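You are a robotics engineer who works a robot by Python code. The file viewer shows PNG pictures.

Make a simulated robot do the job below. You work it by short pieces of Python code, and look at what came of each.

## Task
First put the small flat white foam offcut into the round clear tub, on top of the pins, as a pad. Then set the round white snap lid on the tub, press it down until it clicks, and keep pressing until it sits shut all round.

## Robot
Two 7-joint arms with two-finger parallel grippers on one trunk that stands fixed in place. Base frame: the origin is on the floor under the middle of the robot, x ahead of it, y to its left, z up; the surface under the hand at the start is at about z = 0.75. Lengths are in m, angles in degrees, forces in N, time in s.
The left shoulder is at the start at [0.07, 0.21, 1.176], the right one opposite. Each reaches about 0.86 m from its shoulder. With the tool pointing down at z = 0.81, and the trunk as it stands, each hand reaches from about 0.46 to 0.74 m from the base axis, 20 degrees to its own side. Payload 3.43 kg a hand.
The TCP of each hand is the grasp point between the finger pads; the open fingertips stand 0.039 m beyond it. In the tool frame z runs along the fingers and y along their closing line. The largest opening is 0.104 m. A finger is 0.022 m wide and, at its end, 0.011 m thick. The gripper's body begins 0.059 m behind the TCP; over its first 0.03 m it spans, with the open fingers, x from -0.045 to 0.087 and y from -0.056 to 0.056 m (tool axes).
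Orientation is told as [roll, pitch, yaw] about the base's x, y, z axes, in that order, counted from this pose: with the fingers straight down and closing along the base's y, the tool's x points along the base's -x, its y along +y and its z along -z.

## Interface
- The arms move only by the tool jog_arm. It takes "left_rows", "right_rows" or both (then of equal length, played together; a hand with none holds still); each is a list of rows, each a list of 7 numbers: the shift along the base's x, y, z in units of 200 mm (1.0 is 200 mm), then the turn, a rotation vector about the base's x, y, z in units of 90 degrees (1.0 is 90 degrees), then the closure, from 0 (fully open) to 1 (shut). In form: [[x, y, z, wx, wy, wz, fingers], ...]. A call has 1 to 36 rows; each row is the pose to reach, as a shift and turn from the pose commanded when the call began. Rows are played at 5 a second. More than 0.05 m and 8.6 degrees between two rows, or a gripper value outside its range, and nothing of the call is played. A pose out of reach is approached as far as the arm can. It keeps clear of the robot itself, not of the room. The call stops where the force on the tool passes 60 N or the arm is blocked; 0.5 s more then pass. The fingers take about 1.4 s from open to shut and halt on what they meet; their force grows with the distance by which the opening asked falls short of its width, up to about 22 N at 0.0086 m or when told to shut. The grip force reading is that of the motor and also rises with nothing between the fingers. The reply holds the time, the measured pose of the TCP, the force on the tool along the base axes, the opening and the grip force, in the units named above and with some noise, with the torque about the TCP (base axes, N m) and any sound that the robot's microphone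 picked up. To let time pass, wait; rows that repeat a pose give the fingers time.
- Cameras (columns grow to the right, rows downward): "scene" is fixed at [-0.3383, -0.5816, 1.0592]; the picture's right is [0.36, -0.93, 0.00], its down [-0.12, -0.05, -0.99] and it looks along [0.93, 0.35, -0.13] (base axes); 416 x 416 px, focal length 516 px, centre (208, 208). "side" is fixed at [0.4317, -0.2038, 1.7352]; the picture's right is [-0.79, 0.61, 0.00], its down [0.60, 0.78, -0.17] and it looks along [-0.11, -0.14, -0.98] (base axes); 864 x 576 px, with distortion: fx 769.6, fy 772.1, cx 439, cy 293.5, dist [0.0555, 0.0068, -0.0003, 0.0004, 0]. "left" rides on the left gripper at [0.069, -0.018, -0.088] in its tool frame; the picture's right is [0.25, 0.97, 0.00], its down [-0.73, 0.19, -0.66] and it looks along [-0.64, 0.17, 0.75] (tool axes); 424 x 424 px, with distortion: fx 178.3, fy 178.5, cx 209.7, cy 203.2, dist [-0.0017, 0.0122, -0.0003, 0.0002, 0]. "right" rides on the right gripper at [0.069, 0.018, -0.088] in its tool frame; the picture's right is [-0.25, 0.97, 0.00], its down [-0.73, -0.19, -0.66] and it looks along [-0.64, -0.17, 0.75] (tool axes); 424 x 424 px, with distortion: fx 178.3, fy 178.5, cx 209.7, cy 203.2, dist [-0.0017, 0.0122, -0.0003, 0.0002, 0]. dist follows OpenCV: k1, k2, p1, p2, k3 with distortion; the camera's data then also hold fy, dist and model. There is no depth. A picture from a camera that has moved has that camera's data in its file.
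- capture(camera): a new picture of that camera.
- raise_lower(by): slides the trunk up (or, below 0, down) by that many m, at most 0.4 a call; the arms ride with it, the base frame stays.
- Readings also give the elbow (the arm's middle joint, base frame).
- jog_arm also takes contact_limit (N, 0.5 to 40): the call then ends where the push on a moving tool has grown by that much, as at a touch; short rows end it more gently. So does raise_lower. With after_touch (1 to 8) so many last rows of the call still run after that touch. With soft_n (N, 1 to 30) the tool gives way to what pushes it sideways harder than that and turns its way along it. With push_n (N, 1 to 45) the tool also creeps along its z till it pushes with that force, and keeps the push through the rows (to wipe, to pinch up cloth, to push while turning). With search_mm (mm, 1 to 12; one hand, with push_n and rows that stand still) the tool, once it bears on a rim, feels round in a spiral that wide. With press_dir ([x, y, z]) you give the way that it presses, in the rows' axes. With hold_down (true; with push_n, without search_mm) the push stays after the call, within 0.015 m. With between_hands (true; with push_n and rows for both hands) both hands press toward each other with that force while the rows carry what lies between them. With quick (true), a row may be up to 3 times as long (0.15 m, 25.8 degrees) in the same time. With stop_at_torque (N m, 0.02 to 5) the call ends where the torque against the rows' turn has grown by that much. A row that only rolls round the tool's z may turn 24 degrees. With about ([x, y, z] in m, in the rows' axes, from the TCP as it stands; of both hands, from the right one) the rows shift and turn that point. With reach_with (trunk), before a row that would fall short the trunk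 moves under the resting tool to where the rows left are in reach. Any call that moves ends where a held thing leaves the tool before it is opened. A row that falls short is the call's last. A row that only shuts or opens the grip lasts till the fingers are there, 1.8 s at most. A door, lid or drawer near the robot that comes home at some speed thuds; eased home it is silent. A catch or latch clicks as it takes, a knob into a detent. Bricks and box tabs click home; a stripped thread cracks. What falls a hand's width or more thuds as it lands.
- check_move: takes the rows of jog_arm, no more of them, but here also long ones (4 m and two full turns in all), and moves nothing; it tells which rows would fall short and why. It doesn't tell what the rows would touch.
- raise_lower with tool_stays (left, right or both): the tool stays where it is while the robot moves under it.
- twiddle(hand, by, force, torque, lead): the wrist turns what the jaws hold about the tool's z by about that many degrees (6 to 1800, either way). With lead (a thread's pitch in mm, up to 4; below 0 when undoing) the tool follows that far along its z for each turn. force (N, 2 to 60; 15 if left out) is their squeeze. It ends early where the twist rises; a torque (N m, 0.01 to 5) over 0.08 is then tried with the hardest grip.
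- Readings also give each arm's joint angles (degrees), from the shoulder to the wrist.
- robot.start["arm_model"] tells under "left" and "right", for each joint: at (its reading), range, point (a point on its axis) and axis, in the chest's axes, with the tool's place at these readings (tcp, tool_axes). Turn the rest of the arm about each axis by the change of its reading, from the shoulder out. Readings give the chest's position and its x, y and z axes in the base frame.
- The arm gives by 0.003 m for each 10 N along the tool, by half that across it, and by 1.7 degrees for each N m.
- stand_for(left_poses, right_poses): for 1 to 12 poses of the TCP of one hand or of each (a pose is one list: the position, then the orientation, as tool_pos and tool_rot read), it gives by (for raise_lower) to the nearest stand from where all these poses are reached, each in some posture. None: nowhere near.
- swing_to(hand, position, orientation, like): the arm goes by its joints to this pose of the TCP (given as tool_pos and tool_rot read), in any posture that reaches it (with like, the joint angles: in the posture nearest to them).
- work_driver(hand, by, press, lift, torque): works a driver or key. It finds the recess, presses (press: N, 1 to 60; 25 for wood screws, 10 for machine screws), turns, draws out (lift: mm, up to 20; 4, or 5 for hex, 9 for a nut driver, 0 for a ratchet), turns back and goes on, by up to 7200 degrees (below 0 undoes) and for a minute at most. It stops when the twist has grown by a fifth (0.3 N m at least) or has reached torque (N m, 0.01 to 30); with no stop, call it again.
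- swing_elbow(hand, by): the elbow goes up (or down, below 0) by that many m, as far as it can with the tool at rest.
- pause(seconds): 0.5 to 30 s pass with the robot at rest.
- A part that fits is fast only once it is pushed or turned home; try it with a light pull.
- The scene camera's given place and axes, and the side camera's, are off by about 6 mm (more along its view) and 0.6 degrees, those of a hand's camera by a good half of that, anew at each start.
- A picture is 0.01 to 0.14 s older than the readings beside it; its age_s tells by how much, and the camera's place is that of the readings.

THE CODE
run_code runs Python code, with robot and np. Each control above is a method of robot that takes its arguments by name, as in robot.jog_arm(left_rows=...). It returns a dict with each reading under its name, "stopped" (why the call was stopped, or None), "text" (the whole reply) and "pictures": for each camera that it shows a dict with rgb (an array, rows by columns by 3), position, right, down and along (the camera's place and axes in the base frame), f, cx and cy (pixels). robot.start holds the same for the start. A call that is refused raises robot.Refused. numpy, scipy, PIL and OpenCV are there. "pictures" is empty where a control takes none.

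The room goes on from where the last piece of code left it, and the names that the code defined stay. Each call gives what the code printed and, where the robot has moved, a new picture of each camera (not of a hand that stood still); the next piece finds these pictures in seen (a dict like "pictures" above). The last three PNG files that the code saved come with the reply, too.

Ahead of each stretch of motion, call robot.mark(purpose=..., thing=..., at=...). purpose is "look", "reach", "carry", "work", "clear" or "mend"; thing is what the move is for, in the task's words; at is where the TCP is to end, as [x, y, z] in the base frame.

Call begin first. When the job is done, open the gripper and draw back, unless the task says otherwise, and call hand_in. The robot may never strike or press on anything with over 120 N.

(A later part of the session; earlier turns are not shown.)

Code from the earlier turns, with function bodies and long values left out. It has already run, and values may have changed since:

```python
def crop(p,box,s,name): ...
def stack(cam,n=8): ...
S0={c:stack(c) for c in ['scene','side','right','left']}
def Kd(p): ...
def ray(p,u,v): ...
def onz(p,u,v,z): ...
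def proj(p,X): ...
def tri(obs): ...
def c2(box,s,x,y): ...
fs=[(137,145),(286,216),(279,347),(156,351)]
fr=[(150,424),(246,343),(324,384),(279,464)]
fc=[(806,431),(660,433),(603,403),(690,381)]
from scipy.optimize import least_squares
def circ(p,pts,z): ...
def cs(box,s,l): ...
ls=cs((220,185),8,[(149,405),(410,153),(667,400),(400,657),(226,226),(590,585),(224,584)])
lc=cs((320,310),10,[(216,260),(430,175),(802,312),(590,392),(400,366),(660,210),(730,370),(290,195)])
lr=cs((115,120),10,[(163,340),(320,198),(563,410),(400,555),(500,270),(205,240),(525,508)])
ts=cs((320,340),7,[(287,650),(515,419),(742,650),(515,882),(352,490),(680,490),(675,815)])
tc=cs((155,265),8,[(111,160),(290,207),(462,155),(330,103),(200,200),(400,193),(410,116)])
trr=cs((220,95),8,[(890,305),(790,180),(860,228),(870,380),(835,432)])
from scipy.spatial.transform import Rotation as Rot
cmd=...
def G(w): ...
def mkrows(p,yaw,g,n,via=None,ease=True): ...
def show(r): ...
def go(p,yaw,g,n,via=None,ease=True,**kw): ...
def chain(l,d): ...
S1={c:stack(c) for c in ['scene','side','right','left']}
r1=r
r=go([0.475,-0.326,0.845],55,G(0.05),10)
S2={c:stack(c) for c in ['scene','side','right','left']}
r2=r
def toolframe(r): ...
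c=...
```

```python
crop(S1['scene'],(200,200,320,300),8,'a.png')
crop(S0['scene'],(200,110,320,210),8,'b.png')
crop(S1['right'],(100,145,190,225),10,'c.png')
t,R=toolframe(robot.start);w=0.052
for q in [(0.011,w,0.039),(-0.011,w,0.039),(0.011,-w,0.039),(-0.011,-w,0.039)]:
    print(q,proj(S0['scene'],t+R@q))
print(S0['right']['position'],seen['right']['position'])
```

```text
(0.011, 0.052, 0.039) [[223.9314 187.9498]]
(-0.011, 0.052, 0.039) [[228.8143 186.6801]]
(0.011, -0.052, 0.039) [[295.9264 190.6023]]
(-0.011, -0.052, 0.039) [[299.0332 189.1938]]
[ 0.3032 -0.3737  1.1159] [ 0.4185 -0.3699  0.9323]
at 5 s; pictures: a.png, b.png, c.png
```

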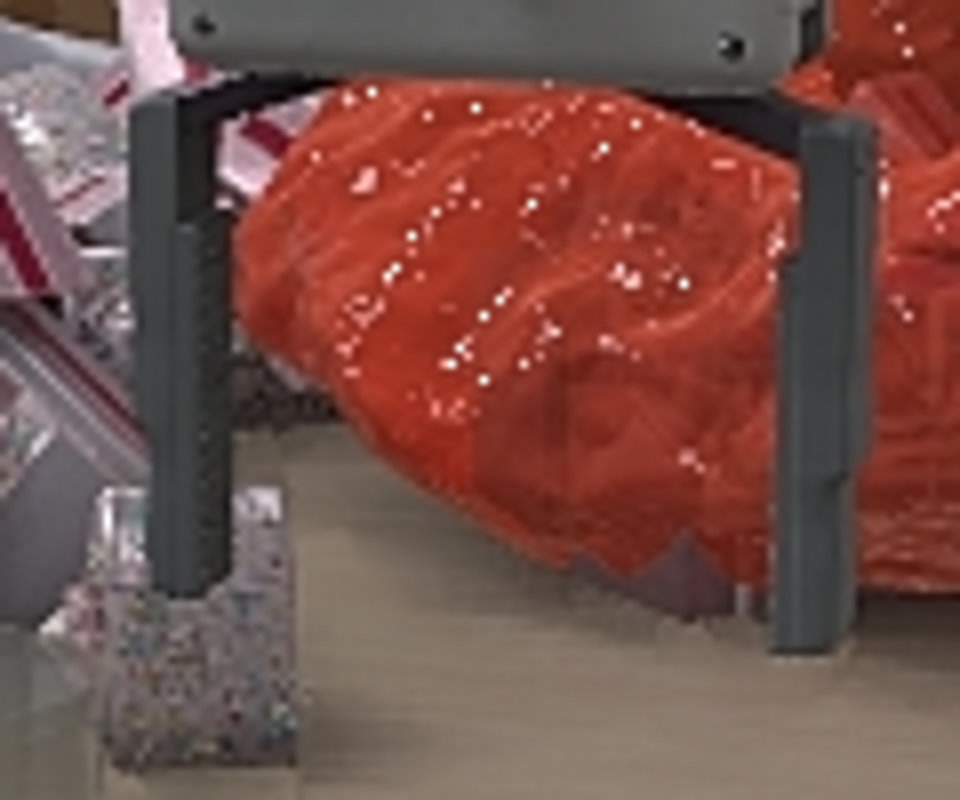

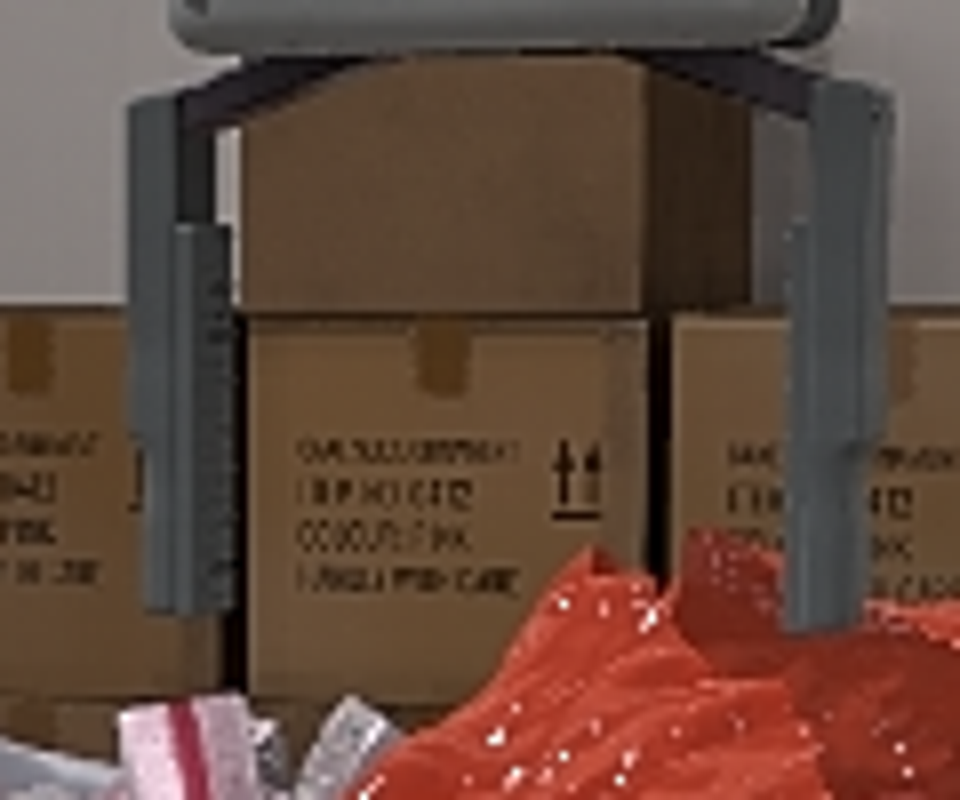

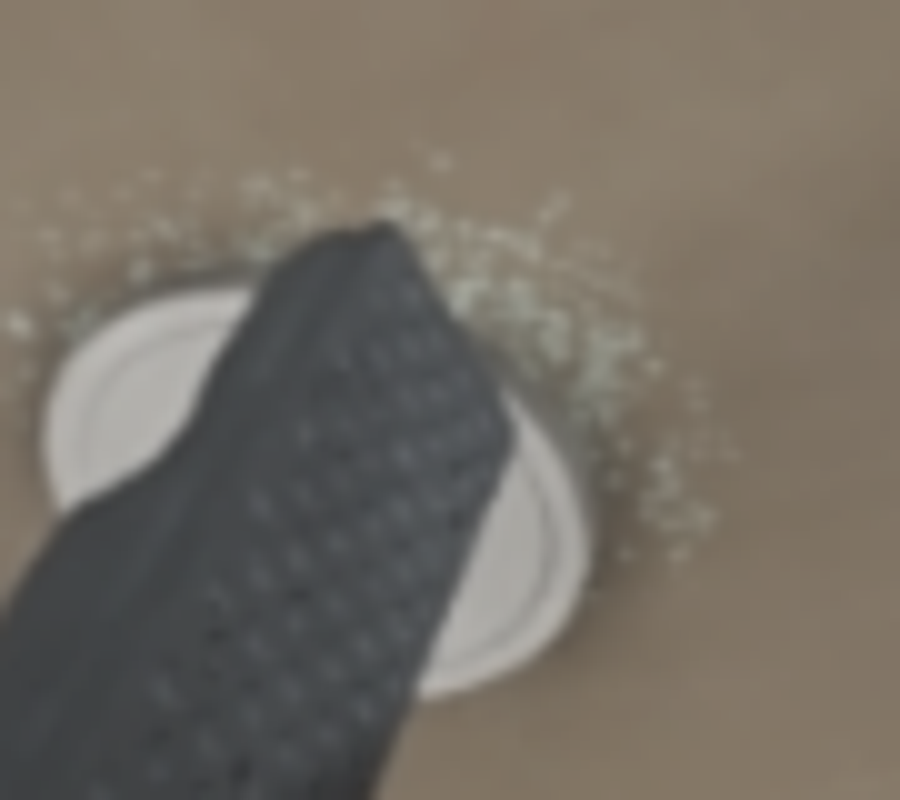

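```python
CAM0=np.array([0.069,0.018,-0.088])
views={}
def addview(k,S,r):
    t,R=toolframe(r); t2=S['right']['position']-R@CAM0
    views[k]=dict(S=S,t=(t+t2)/2,R=R,w=r['right_width']); print(k,t,t2)
addview(0,S0,robot.start);addview(1,S1,r1);addview(2,S2,r2)
AX0=np.mean([views[k]['R'].T@np.stack([views[k]['S']['right'][a] for a in('right','down','along')],1) for k in views],0)
AX0=Rot.from_matrix(AX0).as_matrix()
prior={}
def par(n,v,s):
    v=np.atleast_1d(np.array(v,float)); prior[n]=(v,np.broadcast_to(np.array(s,float),v.shape))
par('hc',[0]*6,[.002]*3+[.004]*3);par('scene',[0]*6,[.005]*3+[.007]*3);par('side',[0]*6,[.005]*3+[.007]*3)
def posepar(k): par(f'p{k}',[0]*6,[.0008]*3+[.0015]*3)
for k in views: posepar(k)
def tf(q,k):
    d=q[f'p{k}']; return views[k]['t']+d[:3],Rot.from_rotvec(d[3:]).as_matrix()@views[k]['R']
def cam(q,c):
    if c in('scene','side'):
        p=dict(S0[c]);d=q[c];R=Rot.from_rotvec(d[3:]).as_matrix()
        p['position']=p['position']+d[:3]
        for a in('right','down','along'):p[a]=R@p[a]
        return p
    t,R=tf(q,c);d=q['hc'];p=dict(views[c]['S']['right'])
    p['position']=t+R@(CAM0+d[:3]);A=R@Rot.from_rotvec(d[3:]).as_matrix()@AX0
    p['right'],p['down'],p['along']=A.T;return p
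obs=[]  # (cam, fn(q)->X, uv, sigma)
cobs=[] # (cam, fn(q)->(cx,cy,z,r), uvs, sigma)
par('fz',0.757,0.01);par('tz',0.75,0.005)
f1=[(188,686),(360,568),(494,627),(408,743)];f2=[(288,146),(577,210),(614,421),(426,467)]
for i in range(4):
    par(f'f{i}',onz(S0['side'],*c2((320,340),7,*fs[i]),0.757)[:2],1)
    fn=lambda q,i=i:np.r_[q[f'f{i}'],q['fz']]
    obs+=[('side',fn,c2((320,340),7,*fs[i]),.4),(0,fn,c2((220,95),8,*fr[i]),.4),('scene',fn,c2((155,265),8,*fc[i]),.5),(1,fn,c2((230,115),10,*f1[i]),.4),(2,fn,c2((150,105),9,*f2[i]),.4)]
obs+=[('scene',lambda q:np.r_[q['f0'],q['tz']],c2((155,265),8,806,462),.4),('scene',lambda q:np.r_[q['f1'],q['tz']],c2((155,265),8,660,464),.5)]
par('s0',[0.47,-0.36],1);fn=lambda q:np.r_[q['s0'],q['tz']]
obs+=[(0,fn,c2((220,95),8,92,299),.5),(1,fn,c2((230,115),10,98,492),.5),(2,fn,(592/3,240/3),.7)]
par('dw',0,0.002);par('hw',0.011,0.001);par('L104',0.039,0.0005);par('L50',0.03,0.01)
def tip(k,sx,sy,L):
    def fn(q):
        t,R=tf(q,k);return t+R@np.array([sx*q['hw'][0],sy*(views[k]['w']/2+q['dw'][0]),q[L][0]])
    return fn
obs+=[(2,tip(2,1,-1,'L50'),(169.2,165.1),.5),(2,tip(2,-1,-1,'L50'),(179.7,188.1),.5),(2,tip(2,1,1,'L50'),(241.1,147.4),.5),
(1,tip(1,1,1,'L104'),(277.7,131.8),.5),(1,tip(1,-1,1,'L104'),(278.2,159),.5),(1,tip(1,1,-1,'L104'),(139.2,166.7),.5),(1,tip(1,-1,-1,'L104'),(151.6,188),.5),
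('scene',tip(0,1,1,'L104'),c2((200,110),8,193,616),.5),('scene',tip(0,-1,1,'L104'),c2((200,110),8,233,607),.5),('scene',tip(0,1,-1,'L104'),c2((200,110),8,783,632),.5),
('scene',tip(1,1,1,'L104'),c2((200,200),8,194,599),.5),('scene',tip(1,-1,1,'L104'),c2((200,200),8,232,572),.5),('scene',tip(1,1,-1,'L104'),c2((200,200),8,770,654),.5),
('scene',tip(2,-1,-1,'L50'),c2((160,230),8,698,402),.5),('scene',tip(2,1,-1,'L50'),c2((160,230),8,760,425),.7),('scene',tip(2,1,1,'L50'),c2((160,230),8,561,464),.5)]
par('lid',[0.45,-0.54,0.759,0.042],1);par('tub',[0.472,-0.238,0.807,0.039],1)
cobs+=[('side',lambda q:q['lid'],ls,.5),('scene',lambda q:q['lid'],lc,.5),(0,lambda q:q['lid'],lr,.5),(1,lambda q:q['lid'],cs((100,145),10,[(44,430),(220,287),(110,318),(588,555),(440,697),(545,650)]),.5),
('side',lambda q:q['tub'],ts,.7),('scene',lambda q:q['tub'],tc,.7),(0,lambda q:q['tub'],trr,.7),(1,lambda q:q['tub'],cs((0,0),3,[(1172,505),(1130,459),(1158,548)]),.7),(2,lambda q:q['tub'],cs((0,0),3,[(960,605),(935,556),(940,657),(760,711),(722,683)]),.7)]
TH=np.linspace(0,2*np.pi,361)
def cpts(c): return np.stack([c[0]+c[3]*np.cos(TH),c[1]+c[3]*np.sin(TH),np.full_like(TH,c[2])],1)
def cres(p,c,uv):
    U=proj(p,cpts(c) if np.ndim(c)==1 else c);uv=np.array(uv)
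    M=(U[:-1]+U[1:])/2;i=((uv[:,None]-M[None])**2).sum(2).argmin(1)
    T=U[i+1]-U[i];T/=np.linalg.norm(T,axis=1)[:,None];D=uv-M[i]
    return D[:,0]*T[:,1]-D[:,1]*T[:,0]
def BA(showk=()):
    names=list(prior);sl={};n=0
    for k in names: sl[k]=slice(n,n+len(prior[k][0]));n+=len(prior[k][0])
    x0=np.concatenate([prior[k][0] for k in names]);s0=np.concatenate([prior[k][1] for k in names])
    def res(x):
        q={k:x[sl[k]] for k in names};C={c:cam(q,c) for c in ['scene','side',*views]}
        return np.concatenate([(x-x0)/s0]+[(proj(C[c],f(q))[0]-uv)/s for c,f,uv,s in obs]+[cres(C[c],f(q),uv)/s for c,f,uv,s in cobs])
    r=least_squares(res,x0,x_scale=0.001,loss='soft_l1',f_scale=2)
    sd=np.sqrt(np.diag(np.linalg.inv(r.jac.T@r.jac)))
    print('rms',np.sqrt(np.mean(r.fun[n:]**2)),'max',np.abs(r.fun[n:]).max())
    for k in (showk or names): print(k,r.x[sl[k]],sd[sl[k]])
    return {k:r.x[sl[k]] for k in names}
Q=BA()
```

```text
0 [ 0.3715 -0.3918  1.0291] [ 0.372  -0.3915  1.0277]
1 [ 0.3725 -0.3909  0.8991] [ 0.3709 -0.3917  0.8983]
2 [ 0.4722 -0.3256  0.8445] [ 0.4729 -0.3239  0.8443]
rms 0.43847395140161105 max 1.5468311771019658
hc [-0.0038  0.0007  0.0012 -0.002   0.0012  0.0018] [0.0005 0.0004 0.0008 0.0026 0.0029 0.0024]
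scene [ 0.0014 -0.001  -0.0021  0.0059  0.002   0.0037] [0.0032 0.0027 0.0027 0.0028 0.0035 0.0036]
side [-0.003  -0.0013  0.0048 -0.0022  0.0022  0.0057] [0.0041 0.0039 0.0037 0.004  0.0043 0.0037]
p0 [ 0.0001  0.0002  0.0001 -0.0001 -0.0002 -0.    ] [0.0006 0.0006 0.0006 0.0013 0.0014 0.0014]
p1 [ 0.      0.     -0.     -0.0001  0.0004 -0.0004] [0.0006 0.0005 0.0006 0.0014 0.0014 0.0014]
p2 [-0.0001 -0.0002 -0.0001  0.      0.0002 -0.0001] [0.0006 0.0006 0.0006 0.0015 0.0015 0.0015]
fz [0.7573] [0.0011]
tz [0.7503] [0.0012]
f0 [ 0.4748 -0.354 ] [0.0008 0.0007]
f1 [ 0.4605 -0.327 ] [0.0008 0.0007]
f2 [ 0.4756 -0.3086] [0.0008 0.0007]
f3 [ 0.4941 -0.3217] [0.0009 0.0007]
s0 [ 0.4418 -0.3621] [0.0008 0.0007]
dw [0.0012] [0.0002]
hw [0.0107] [0.0002]
L104 [0.039] [0.0005]
L50 [0.0292] [0.0007]
lid [ 0.4502 -0.5408  0.7582  0.0424] [0.001  0.0009 0.0013 0.0002]
tub [ 0.4709 -0.2382  0.8066  0.0389] [0.0008 0.0008 0.001  0.0003]
at 5 s; pictures: none, as the robot has not moved
```

```python
def L(w): return 0.039-0.364*(0.104-w)/2
cmd['p']=tf(Q,2)[0].copy()
robot.mark(purpose='reach',thing='white foam offcut',at=[0.4773,-0.326,0.7762])
r=go([0.4773,-0.326,0.7784],55,G(0.036),7,via=[[0.4773,-0.326,0.82]])
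r=go([0.4773,-0.326,0.7762],55,G(0.019),3,ease=False)
S3={c:stack(c) for c in ['scene','right']}; r3=r
crop(S3['right'],(140,110,290,230),7,'a.png')
crop(S3['scene'],(160,250,280,340),8,'b.png')
```

```text
{'stopped': None, 'time': 7.0, 'right_tool_pos': [0.4774, -0.3263, 0.7802], 'right_tool_rot': [-0.1, 0.2, 55.1], 'right_force': [-0.6, 0.0, 0.6], 'right_torque': [0.01, 0.02, 0.01], 'right_width': 0.0372, 'right_finger_force': 0.1, 'right_joint angles': [-54.4, 140.0, 30.0, 108.7, -49.3, 14.5, 94.7], 'right_elbow': [0.3154, -0.4269, 1.1879], "right joints allow a turn about the tool's z of": [80.0, -270.0]}
{'stopped': None, 'time': 8.6, 'right_tool_pos': [0.4773, -0.3273, 0.7784], 'right_tool_rot': [-0.2, -0.1, 55.0], 'right_force': [0.1, 0.3, 3.8], 'right_torque': [0.0, -0.03, -0.01], 'right_width': 0.0263, 'right_finger_force': 13.2, 'right_joint angles': [-54.6, 139.7, 29.9, 108.6, -49.0, 14.3, 94.5], 'right_elbow': [0.3125, -0.4246, 1.1888], "right joints allow a turn about the tool's z of": [80.0, -270.0]}
at 9 s; pictures: scene, right, side, a.png, b.png
```

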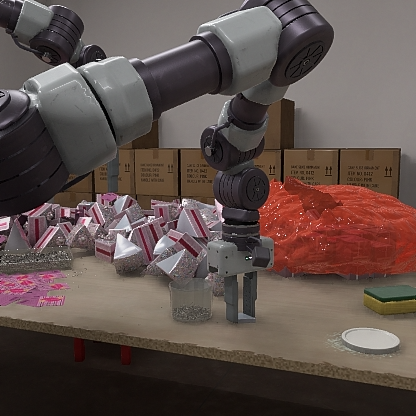

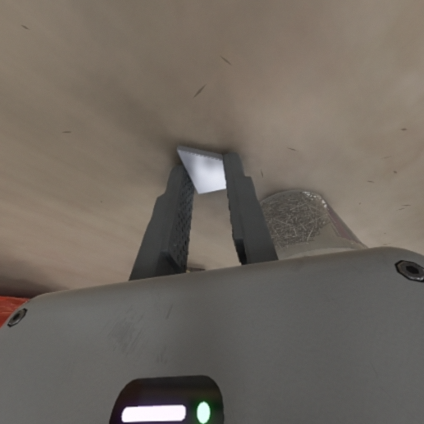

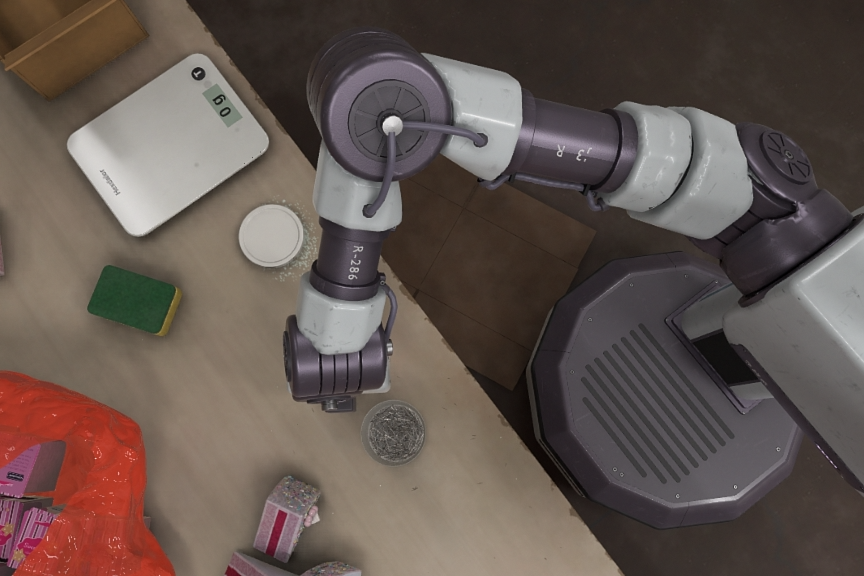

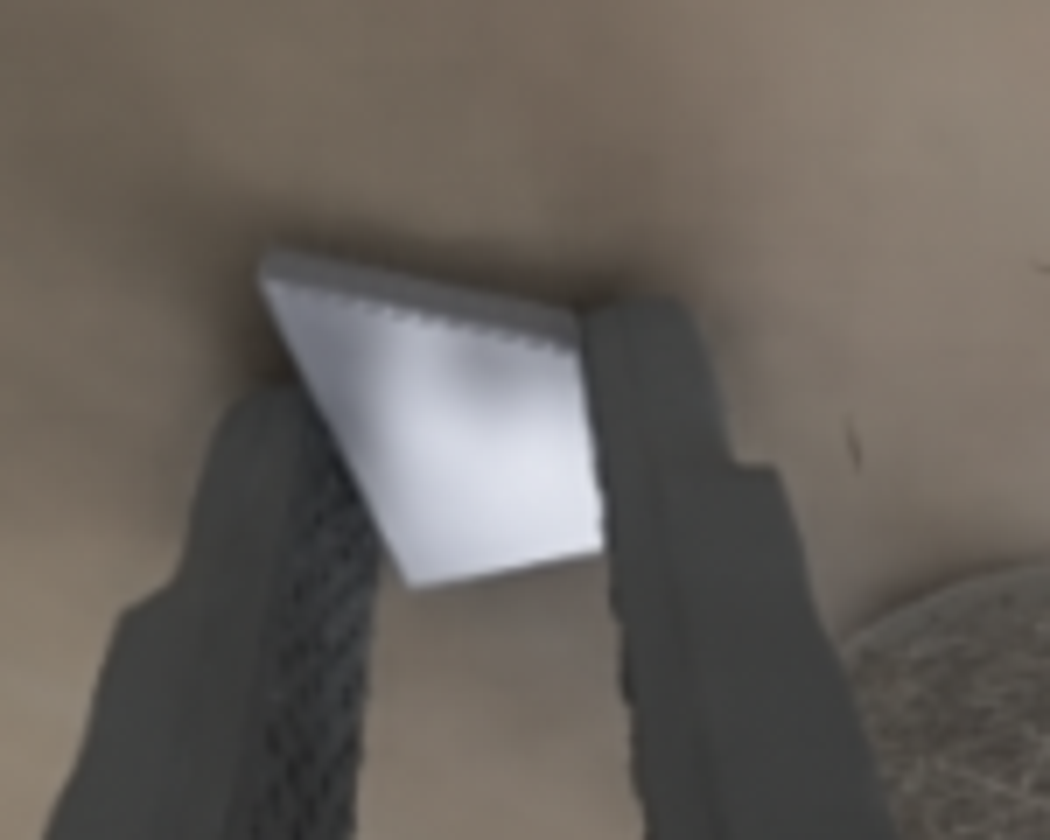

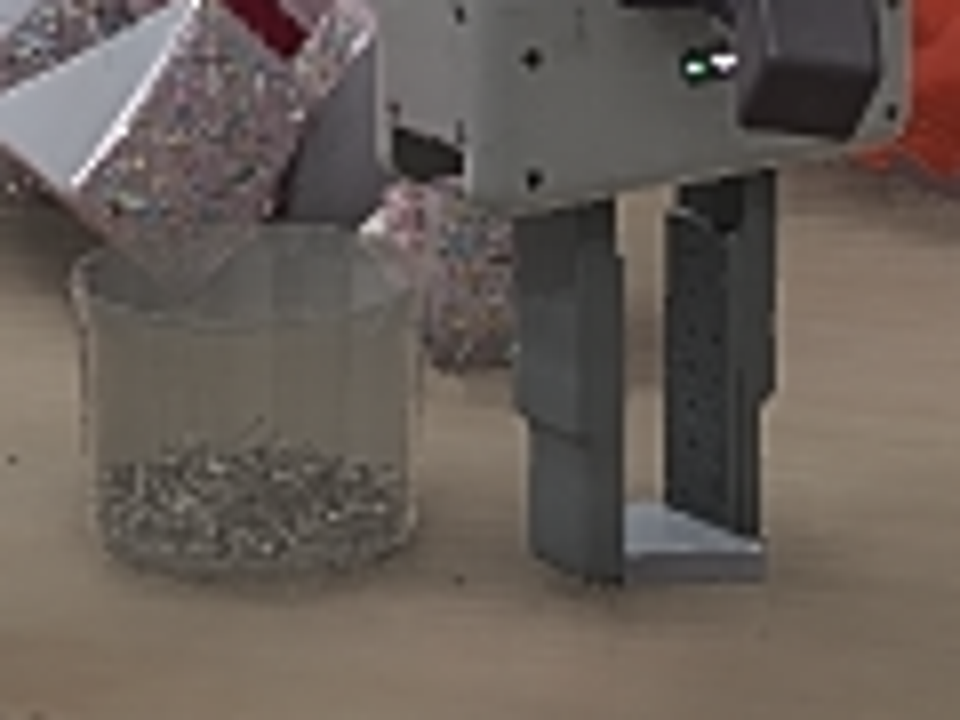

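```python
robot.mark(purpose='carry',thing='white foam offcut',at=[0.471,-0.238,0.791])
r=go([0.471,-0.238,0.848],55,G(0.019),12,via=[[0.4773,-0.326,0.85],[0.4773,-0.326,0.88],[0.471,-0.238,0.88]])
S4={c:stack(c) for c in ['scene','right']}; r4=r
crop(S4['right'],(130,90,290,230),7,'a.png')
crop(S4['scene'],(140,240,260,330),8,'b.png')
addview(3,S3,r3);addview(4,S4,r4)
```

```text
{'stopped': None, 'time': 11.4, 'right_tool_pos': [0.4703, -0.2364, 0.8484], 'right_tool_rot': [-0.1, 0.0, 55.0], 'right_force': [-0.5, -0.8, 0.1], 'right_torque': [0.02, 0.02, 0.0], 'right_width': 0.0263, 'right_finger_force': 13.6, 'right_joint angles': [-51.7, 145.1, 45.9, 114.9, -59.3, 19.5, 108.3], 'right_elbow': [0.3206, -0.3929, 1.2211], "right joints allow a turn about the tool's z of": [60.0, -280.0]}
3 [ 0.4773 -0.3273  0.7784] [ 0.4791 -0.3271  0.7773]
4 [ 0.4703 -0.2364  0.8484] [ 0.4712 -0.2383  0.8483]
at 11 s; pictures: scene, right, side, a.png, b.png
```

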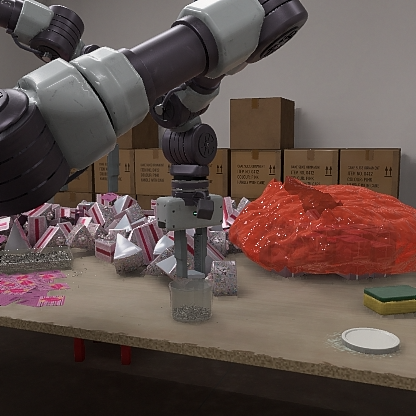

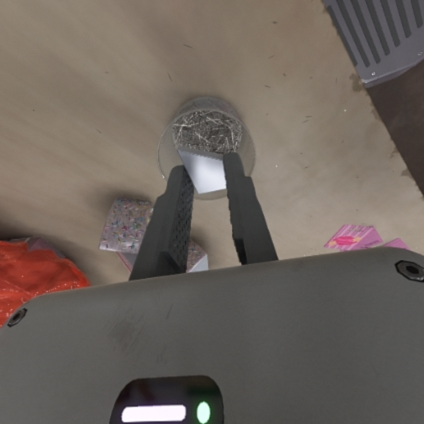

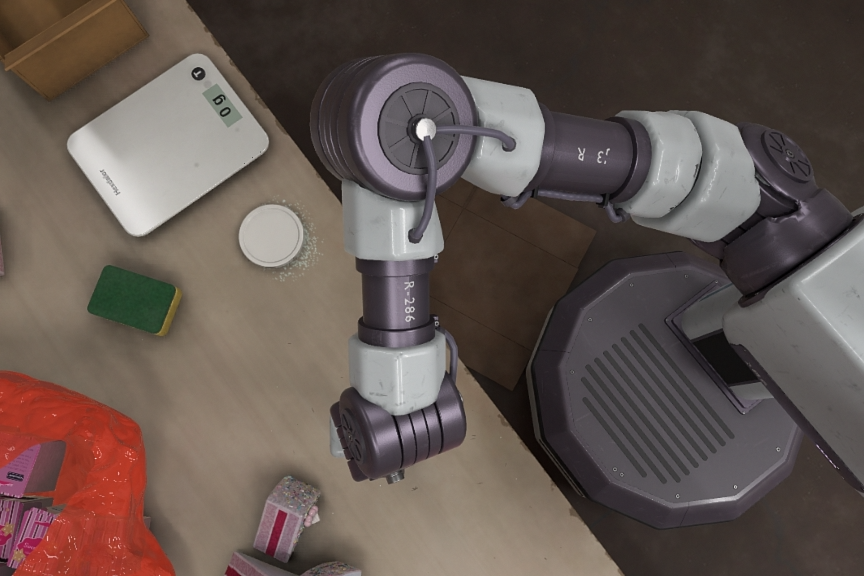

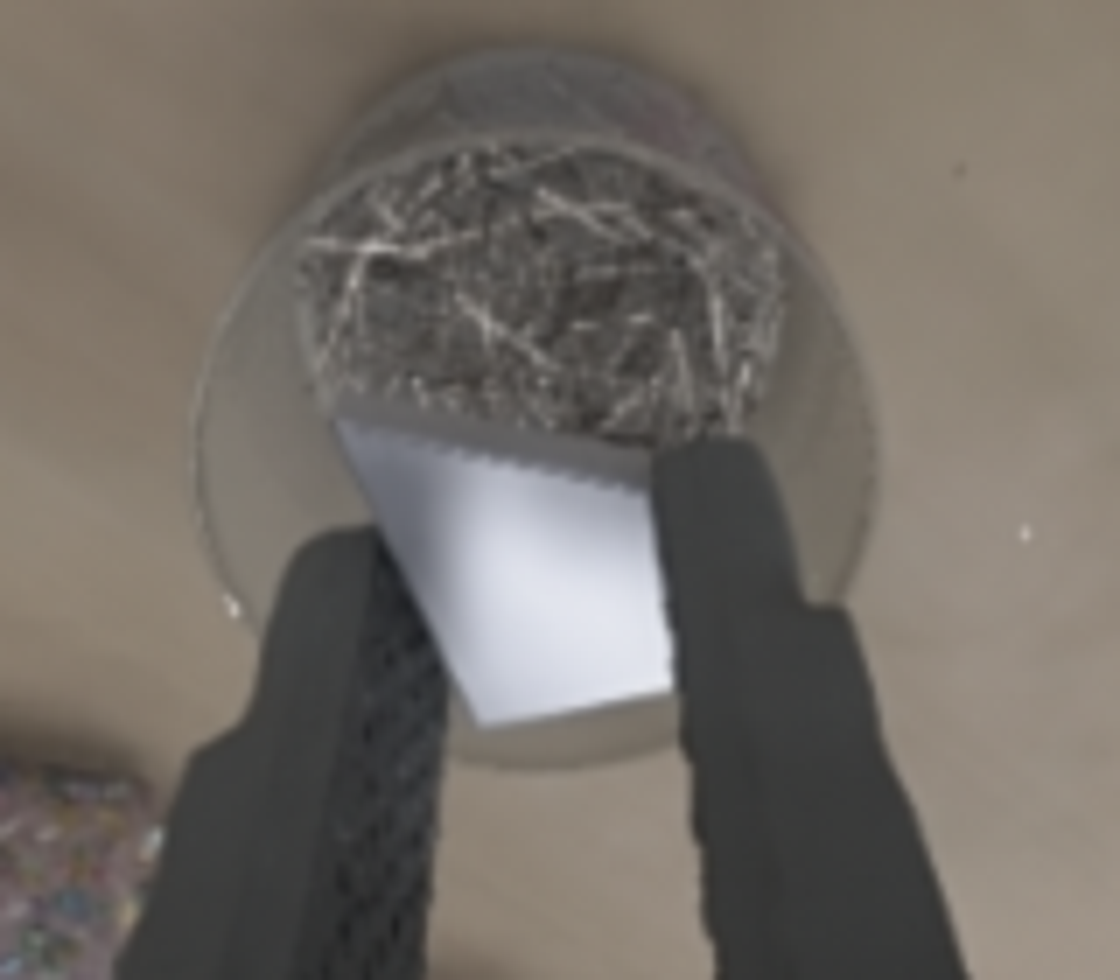

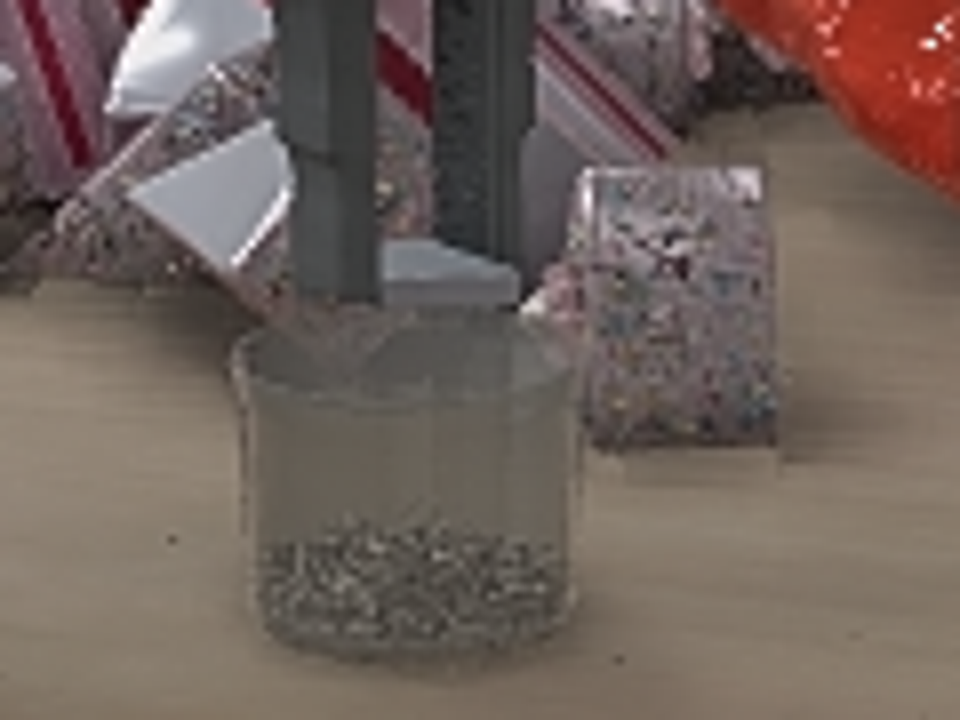

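```python
posepar(3);posepar(4)
cobs.append((4,lambda q:q['tub'],cs((130,90),7,[(194,450),(219,318),(290,215),(400,149),(530,124),(660,150),(780,230),(850,335),(879,460),(852,585),(640,755),(560,769),(470,762),(232,606),(202,530)]),.5))
obs.append((3,lambda q:np.r_[q['s0'],q['tz']],(200.3,90.7),1.0))
par('s1',[0.452,-0.29],1);fn=lambda q:np.r_[q['s1'],q['tz']]
obs+=[('side',fn,c2((320,340),7,430,339),.5),(2,fn,c2((150,105),9,835,328),.5),(3,fn,c2((140,110),7,855,445),.7)]
Q=BA(['hc','tub','lid','tz','p4'])
print(tf(Q,4)[0])
print(robot.check_move(right_rows=mkrows([0.471,-0.238,0.786],55,cmd['g'],6)[0])['text'])
pp=cs((130,90),7,[(300,270),(318,375),(785,290),(760,390)])
for z in[0.76,0.765,0.77]: print(z,[np.linalg.norm(onz(cam(Q,4),u,v,z)[:2]-Q['tub'][:2]).round(4) for u,v in pp])
```

```text
rms 0.5022981218481062 max 1.8974777275479677
hc [-0.0038  0.0008  0.001  -0.0019  0.0015  0.0025] [0.0005 0.0004 0.0008 0.0024 0.0026 0.0023]
tub [ 0.4715 -0.2379  0.8064  0.0389] [0.0006 0.0006 0.001  0.0003]
lid [ 0.4504 -0.541   0.758   0.0425] [0.0009 0.0008 0.0012 0.0002]
tz [0.7499] [0.001]
p4 [-0.0007 -0.0002 -0.     -0.0003  0.0002 -0.    ] [0.0006 0.0006 0.0006 0.0015 0.0015 0.0015]
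[ 0.4701 -0.2376  0.8483]
every row is in reach
0.76 [np.float64(0.0343), np.float64(0.0322), np.float64(0.0348), np.float64(0.0326)]
0.765 [np.float64(0.0339), np.float64(0.0311), np.float64(0.0344), np.float64(0.0314)]
0.77 [np.float64(0.0336), np.float64(0.03), np.float64(0.0341), np.float64(0.0304)]
at 11 s; pictures: scene, side
```

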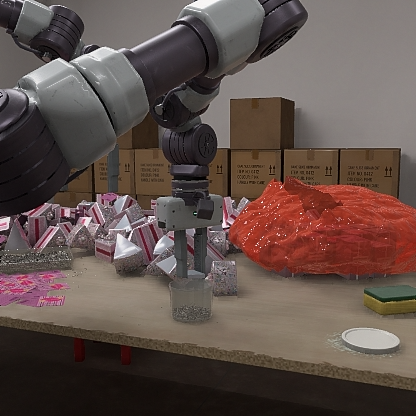

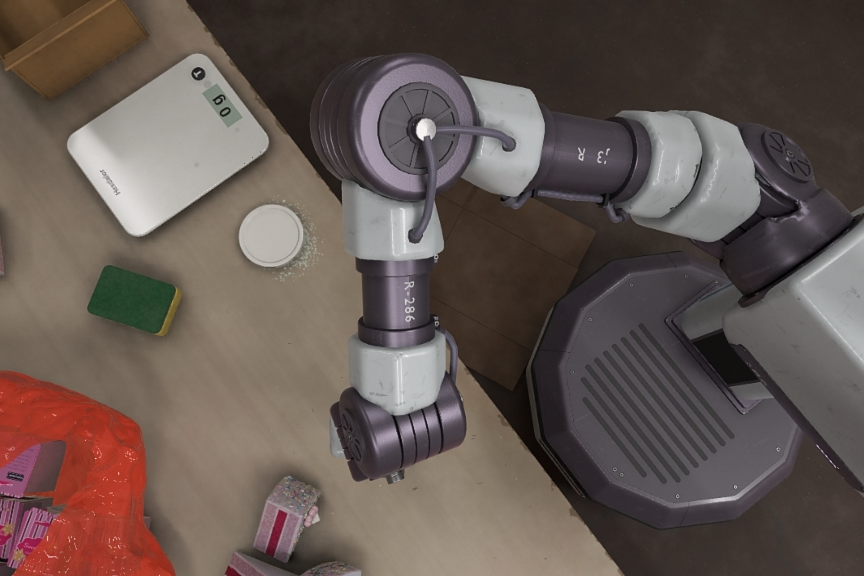

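```python
robot.mark(purpose='carry',thing='white foam offcut',at=[0.4715,-0.238,0.791])
r=go([0.472,-0.238,0.786],55,cmd['g'],13,ease=False,contact_limit=2.0)
S5={c:stack(c) for c in ['scene','right']}; r5=r
crop(S5['right'],(100,100,320,290),5,'a.png')
crop(S5['scene'],(140,240,260,330),8,'b.png')
```

```text
{'stopped': None, 'time': 14.4, 'right_tool_pos': [0.4716, -0.2392, 0.7871], 'right_tool_rot': [-0.1, -0.1, 55.0], 'right_force': [0.1, -0.2, 1.0], 'right_torque': [-0.01, -0.01, -0.02], 'right_width': 0.0263, 'right_finger_force': 13.0, 'right_joint angles': [-59.6, 145.9, 43.5, 113.6, -54.7, 12.0, 108.0], 'right_elbow': [0.3457, -0.3885, 1.1832], "right joints allow a turn about the tool's z of": [60.0, -280.0]}
at 15 s; pictures: scene, right, side, a.png, b.png
```

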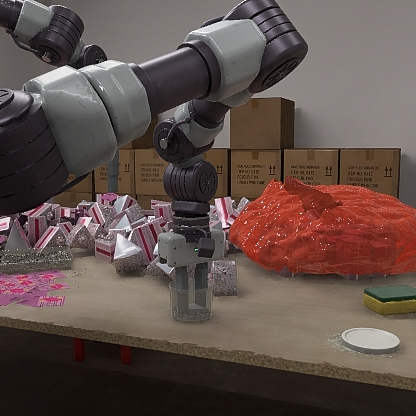

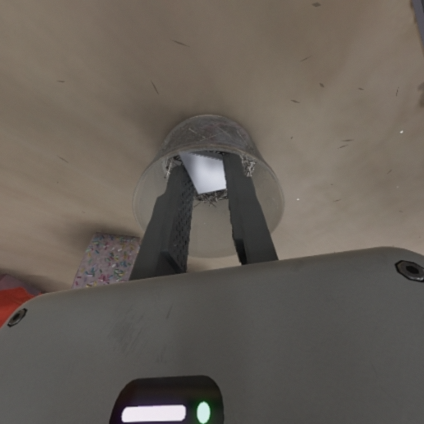

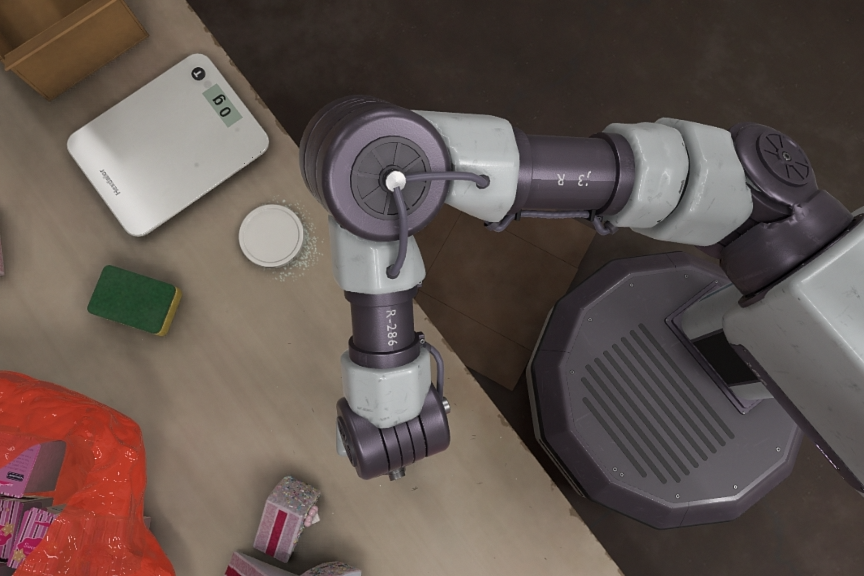

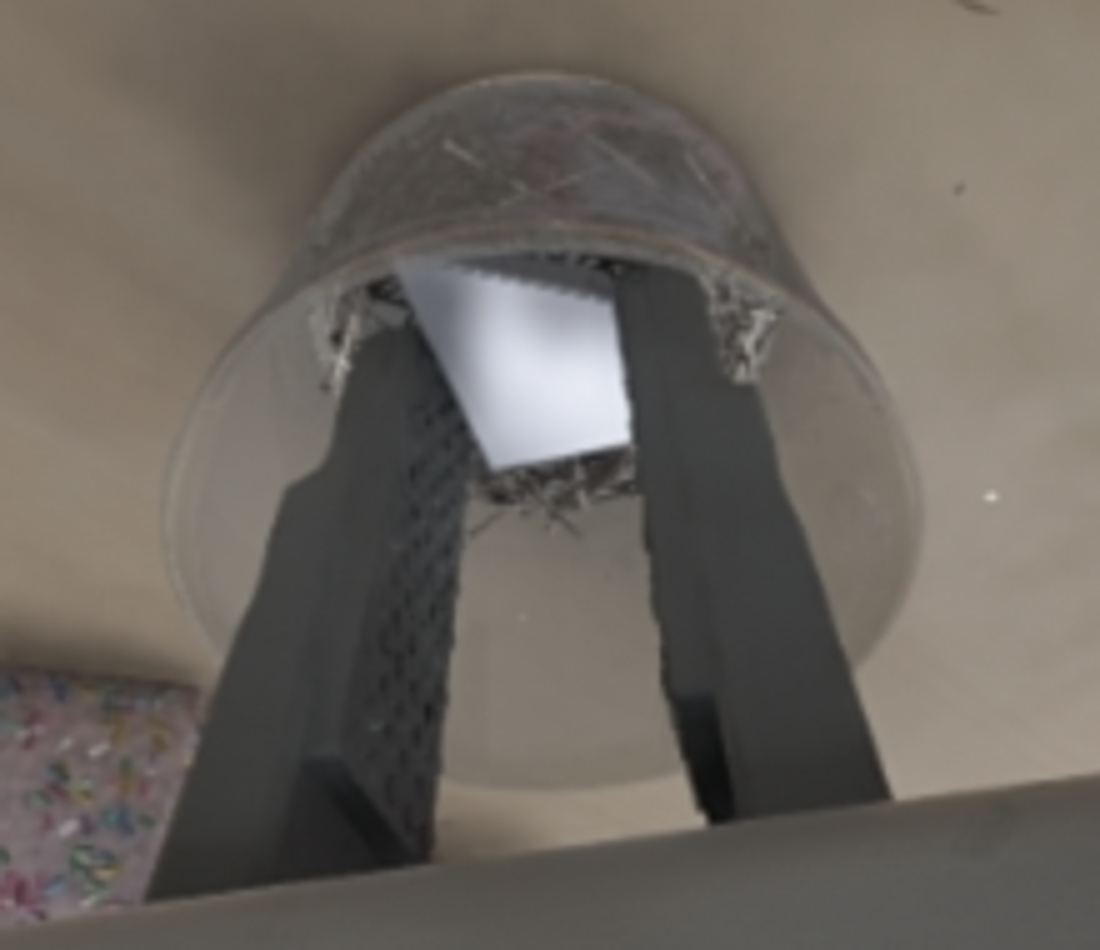

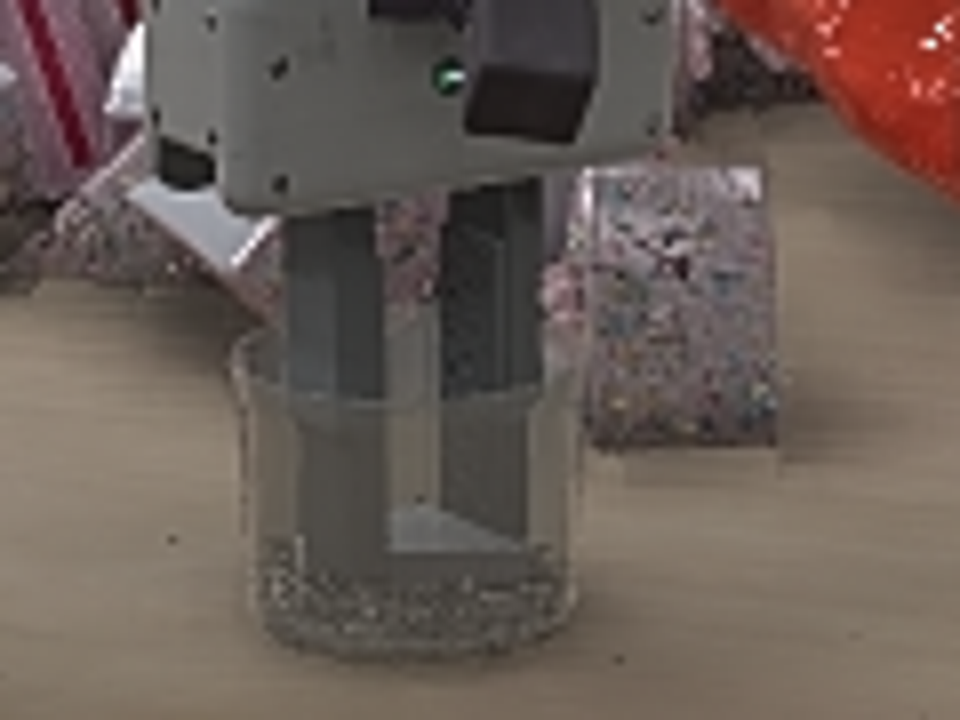

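```python
addview(5,S5,r5);posepar(5)
cobs.append((5,lambda q:q['tub'],cs((100,100),5,[(161,530),(185,425),(240,335),(185,620),(215,668),(450,778),(560,791),(670,780),(870,665),(915,580),(925,515),(905,425),(850,335)]),.5))
robot.mark(purpose='clear',thing='white foam offcut',at=[0.472,-0.238,0.85])
r=go([0.472,-0.238,0.7872],55,G(0.033),2,ease=False)
print(r['right_width'])
if r['right_width']>0.030 and not r['stopped']:
    robot.mark(purpose='reach',thing='white snap lid',at=[0.4504,-0.541,0.815])
    p0=cmd['p'].copy()
    pts=[([0.472,-0.238,0.794],.033),([0.472,-0.238,0.808],.033),([0.472,-0.238,0.826],.033),([0.472,-0.238,0.845],.033),([0.472,-0.240,0.862],.033),([0.471,-0.252,0.875],.036),([0.469,-0.277,0.881],.046),([0.4665,-0.312,0.882],.058),([0.4635,-0.355,0.880],.07),([0.460,-0.400,0.876],.082),([0.457,-0.443,0.870],.094),([0.4545,-0.481,0.861],.104),([0.4525,-0.511,0.849],.104),([0.451,-0.531,0.836],.104),([0.4505,-0.539,0.824],.104),([0.4504,-0.541,0.817],.104)]
    rows=[[*map(float,(np.array(p)-p0)/0.2),0,0,0,G(w)] for p,w in pts]
    r=robot.jog_arm(right_rows=rows);show(r);cmd.update(p=np.array(pts[-1][0]),g=0.)
    S6={c:stack(c) for c in ['scene','right','side']}; r6=r
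    crop(S6['right'],(120,80,300,220),6,'a.png')
    crop(S6['scene'],(155,265,275,335),8,'b.png')
    crop(S6['side'],(320,340,450,480),7,'c.png')
```

```text
5 [ 0.4716 -0.2392  0.7871] [ 0.4731 -0.2388  0.7873]
{'stopped': None, 'time': 15.3, 'right_tool_pos': [0.4724, -0.2382, 0.7895], 'right_tool_rot': [0.1, -0.2, 55.0], 'right_force': [0.7, -0.1, -1.5], 'right_torque': [0.02, 0.03, -0.02], 'right_width': 0.0329, 'right_finger_force': 0.0, 'right_joint angles': [-59.4, 145.9, 43.5, 113.5, -54.8, 12.3, 108.0], 'right_elbow': [0.3426, -0.3898, 1.1836], "right joints allow a turn about the tool's z of": [60.0, -280.0]}
0.0329
{'stopped': None, 'time': 19.1, 'right_tool_pos': [0.45, -0.5431, 0.8173], 'right_tool_rot': [-0.2, -0.1, 55.2], 'right_force': [0.6, 0.2, 1.1], 'right_torque': [-0.03, 0.02, 0.01], 'right_width': 0.1036, 'right_finger_force': 0.1, 'right_joint angles': [-43.7, 121.5, 19.7, 85.1, -62.9, 24.2, 53.1], 'right_elbow': [0.2261, -0.5078, 1.1674], "right joints allow a turn about the tool's z of": [120.0, -250.0]}
at 19 s; pictures: scene, right, side, a.png, b.png, c.png
```

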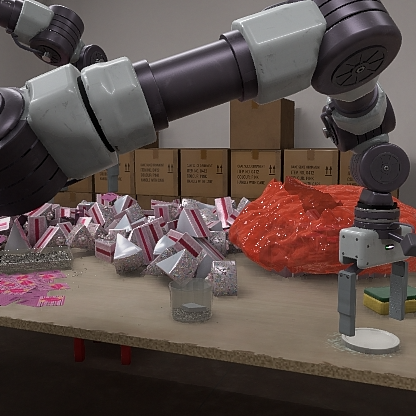

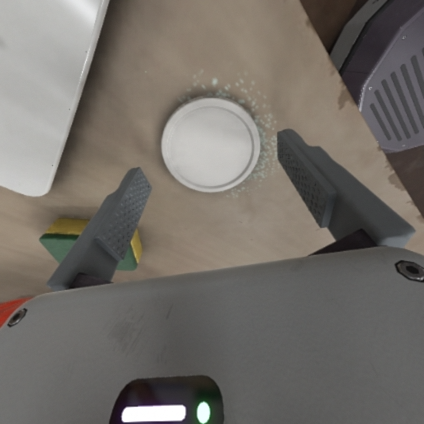

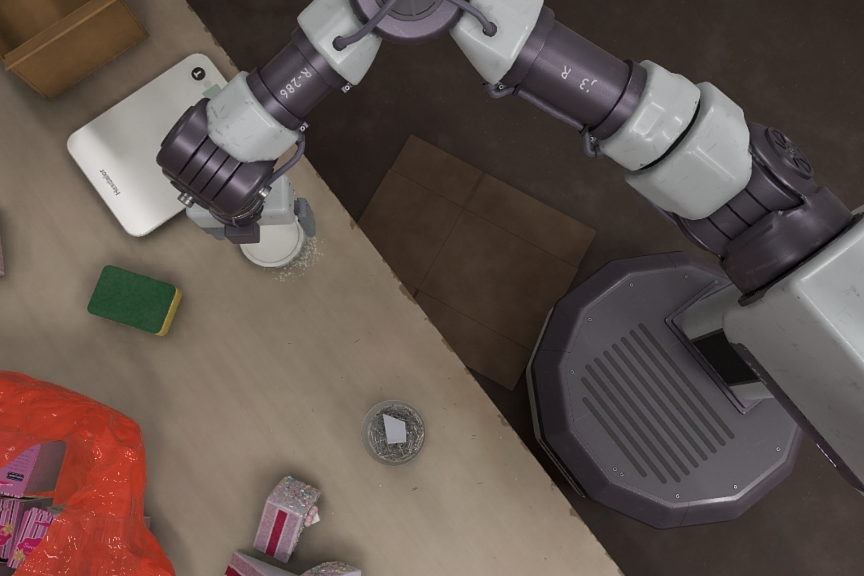

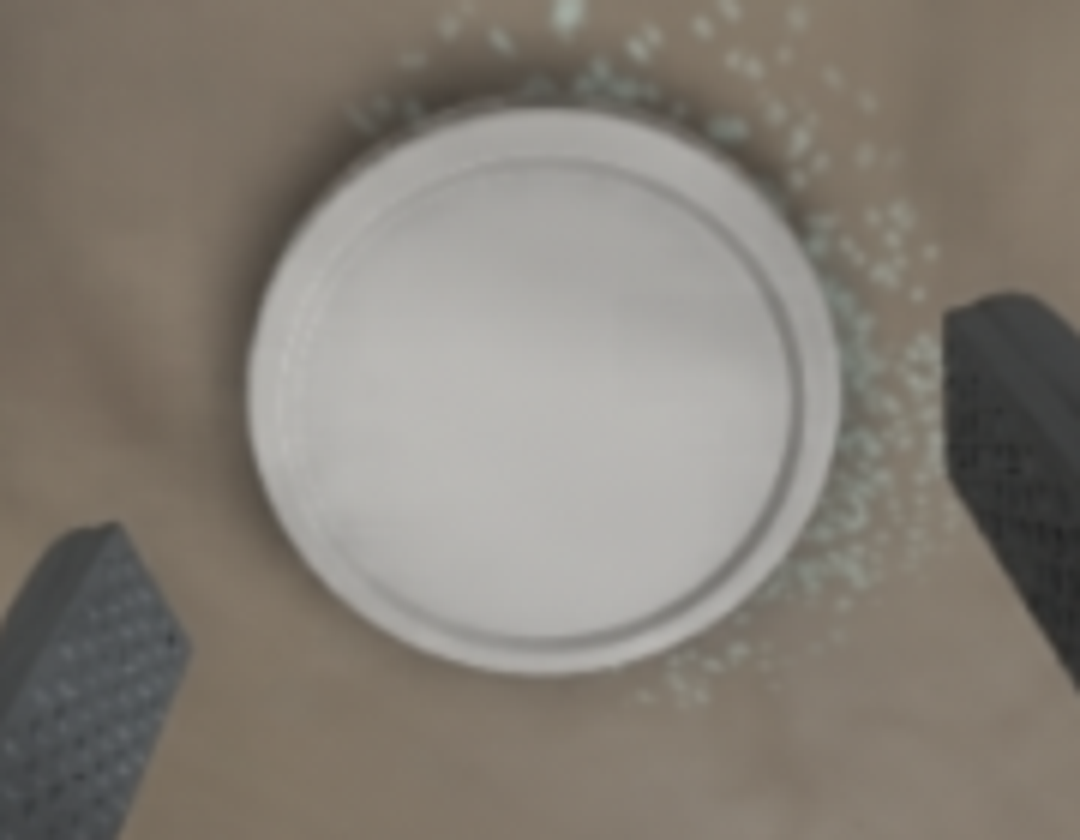

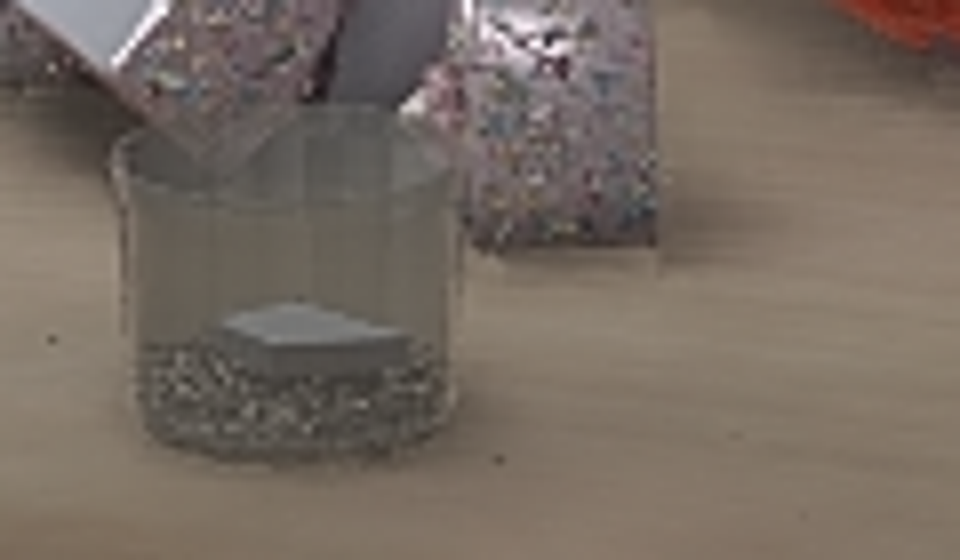

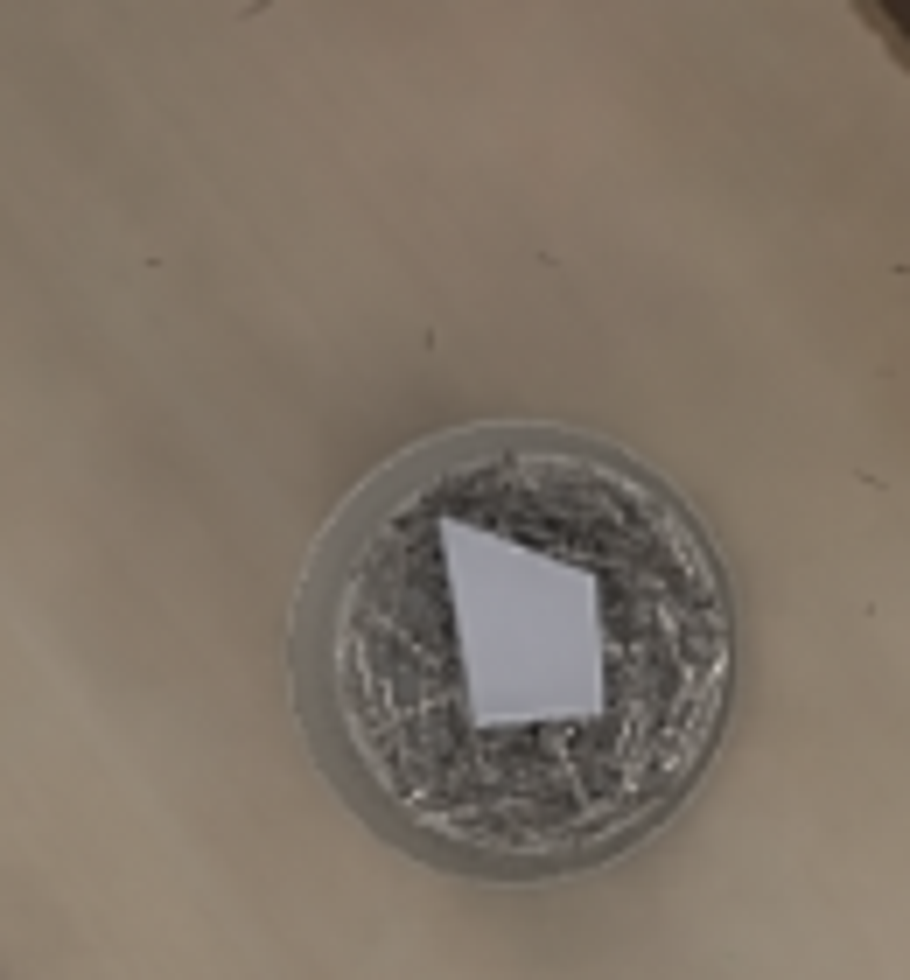

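```python
addview(6,S6,r6);posepar(6)
cobs.append((6,lambda q:q['lid'],cs((120,80),6,[(247,390),(270,290),(335,192),(440,127),(545,107),(660,130),(760,195),(820,285),(841,385),(815,505),(750,598),(650,657),(540,676),(430,655),(330,590),(268,495)]),.4))
Q=BA(['hc','tub','lid','tz','p6','L104'])
print(tf(Q,6)[0],cmd['p'],tf(Q,3)[0],tf(Q,5)[0])
```

```text
6 [ 0.45   -0.5431  0.8173] [ 0.4513 -0.5403  0.8162]
rms 0.65257991719133 max 2.832044984798931
hc [-0.0041  0.0005  0.0013 -0.0034  0.0023  0.0022] [0.0004 0.0004 0.0008 0.0022 0.0024 0.0021]
tub [ 0.4713 -0.2382  0.8072  0.0387] [0.0006 0.0005 0.0009 0.0003]
lid [ 0.4502 -0.5399  0.7587  0.0423] [0.0007 0.0006 0.001  0.0002]
tz [0.7507] [0.001]
p6 [-0.0002 -0.001  -0.     -0.0002  0.0002  0.    ] [0.0006 0.0007 0.0006 0.0015 0.0015 0.0015]
L104 [0.0389] [0.0005]
[ 0.4504 -0.5427  0.8167] [ 0.4504 -0.541   0.817 ] [ 0.4778 -0.3267  0.7781] [ 0.4723 -0.2385  0.7861]
at 19 s; pictures: none, as the robot has not moved
```

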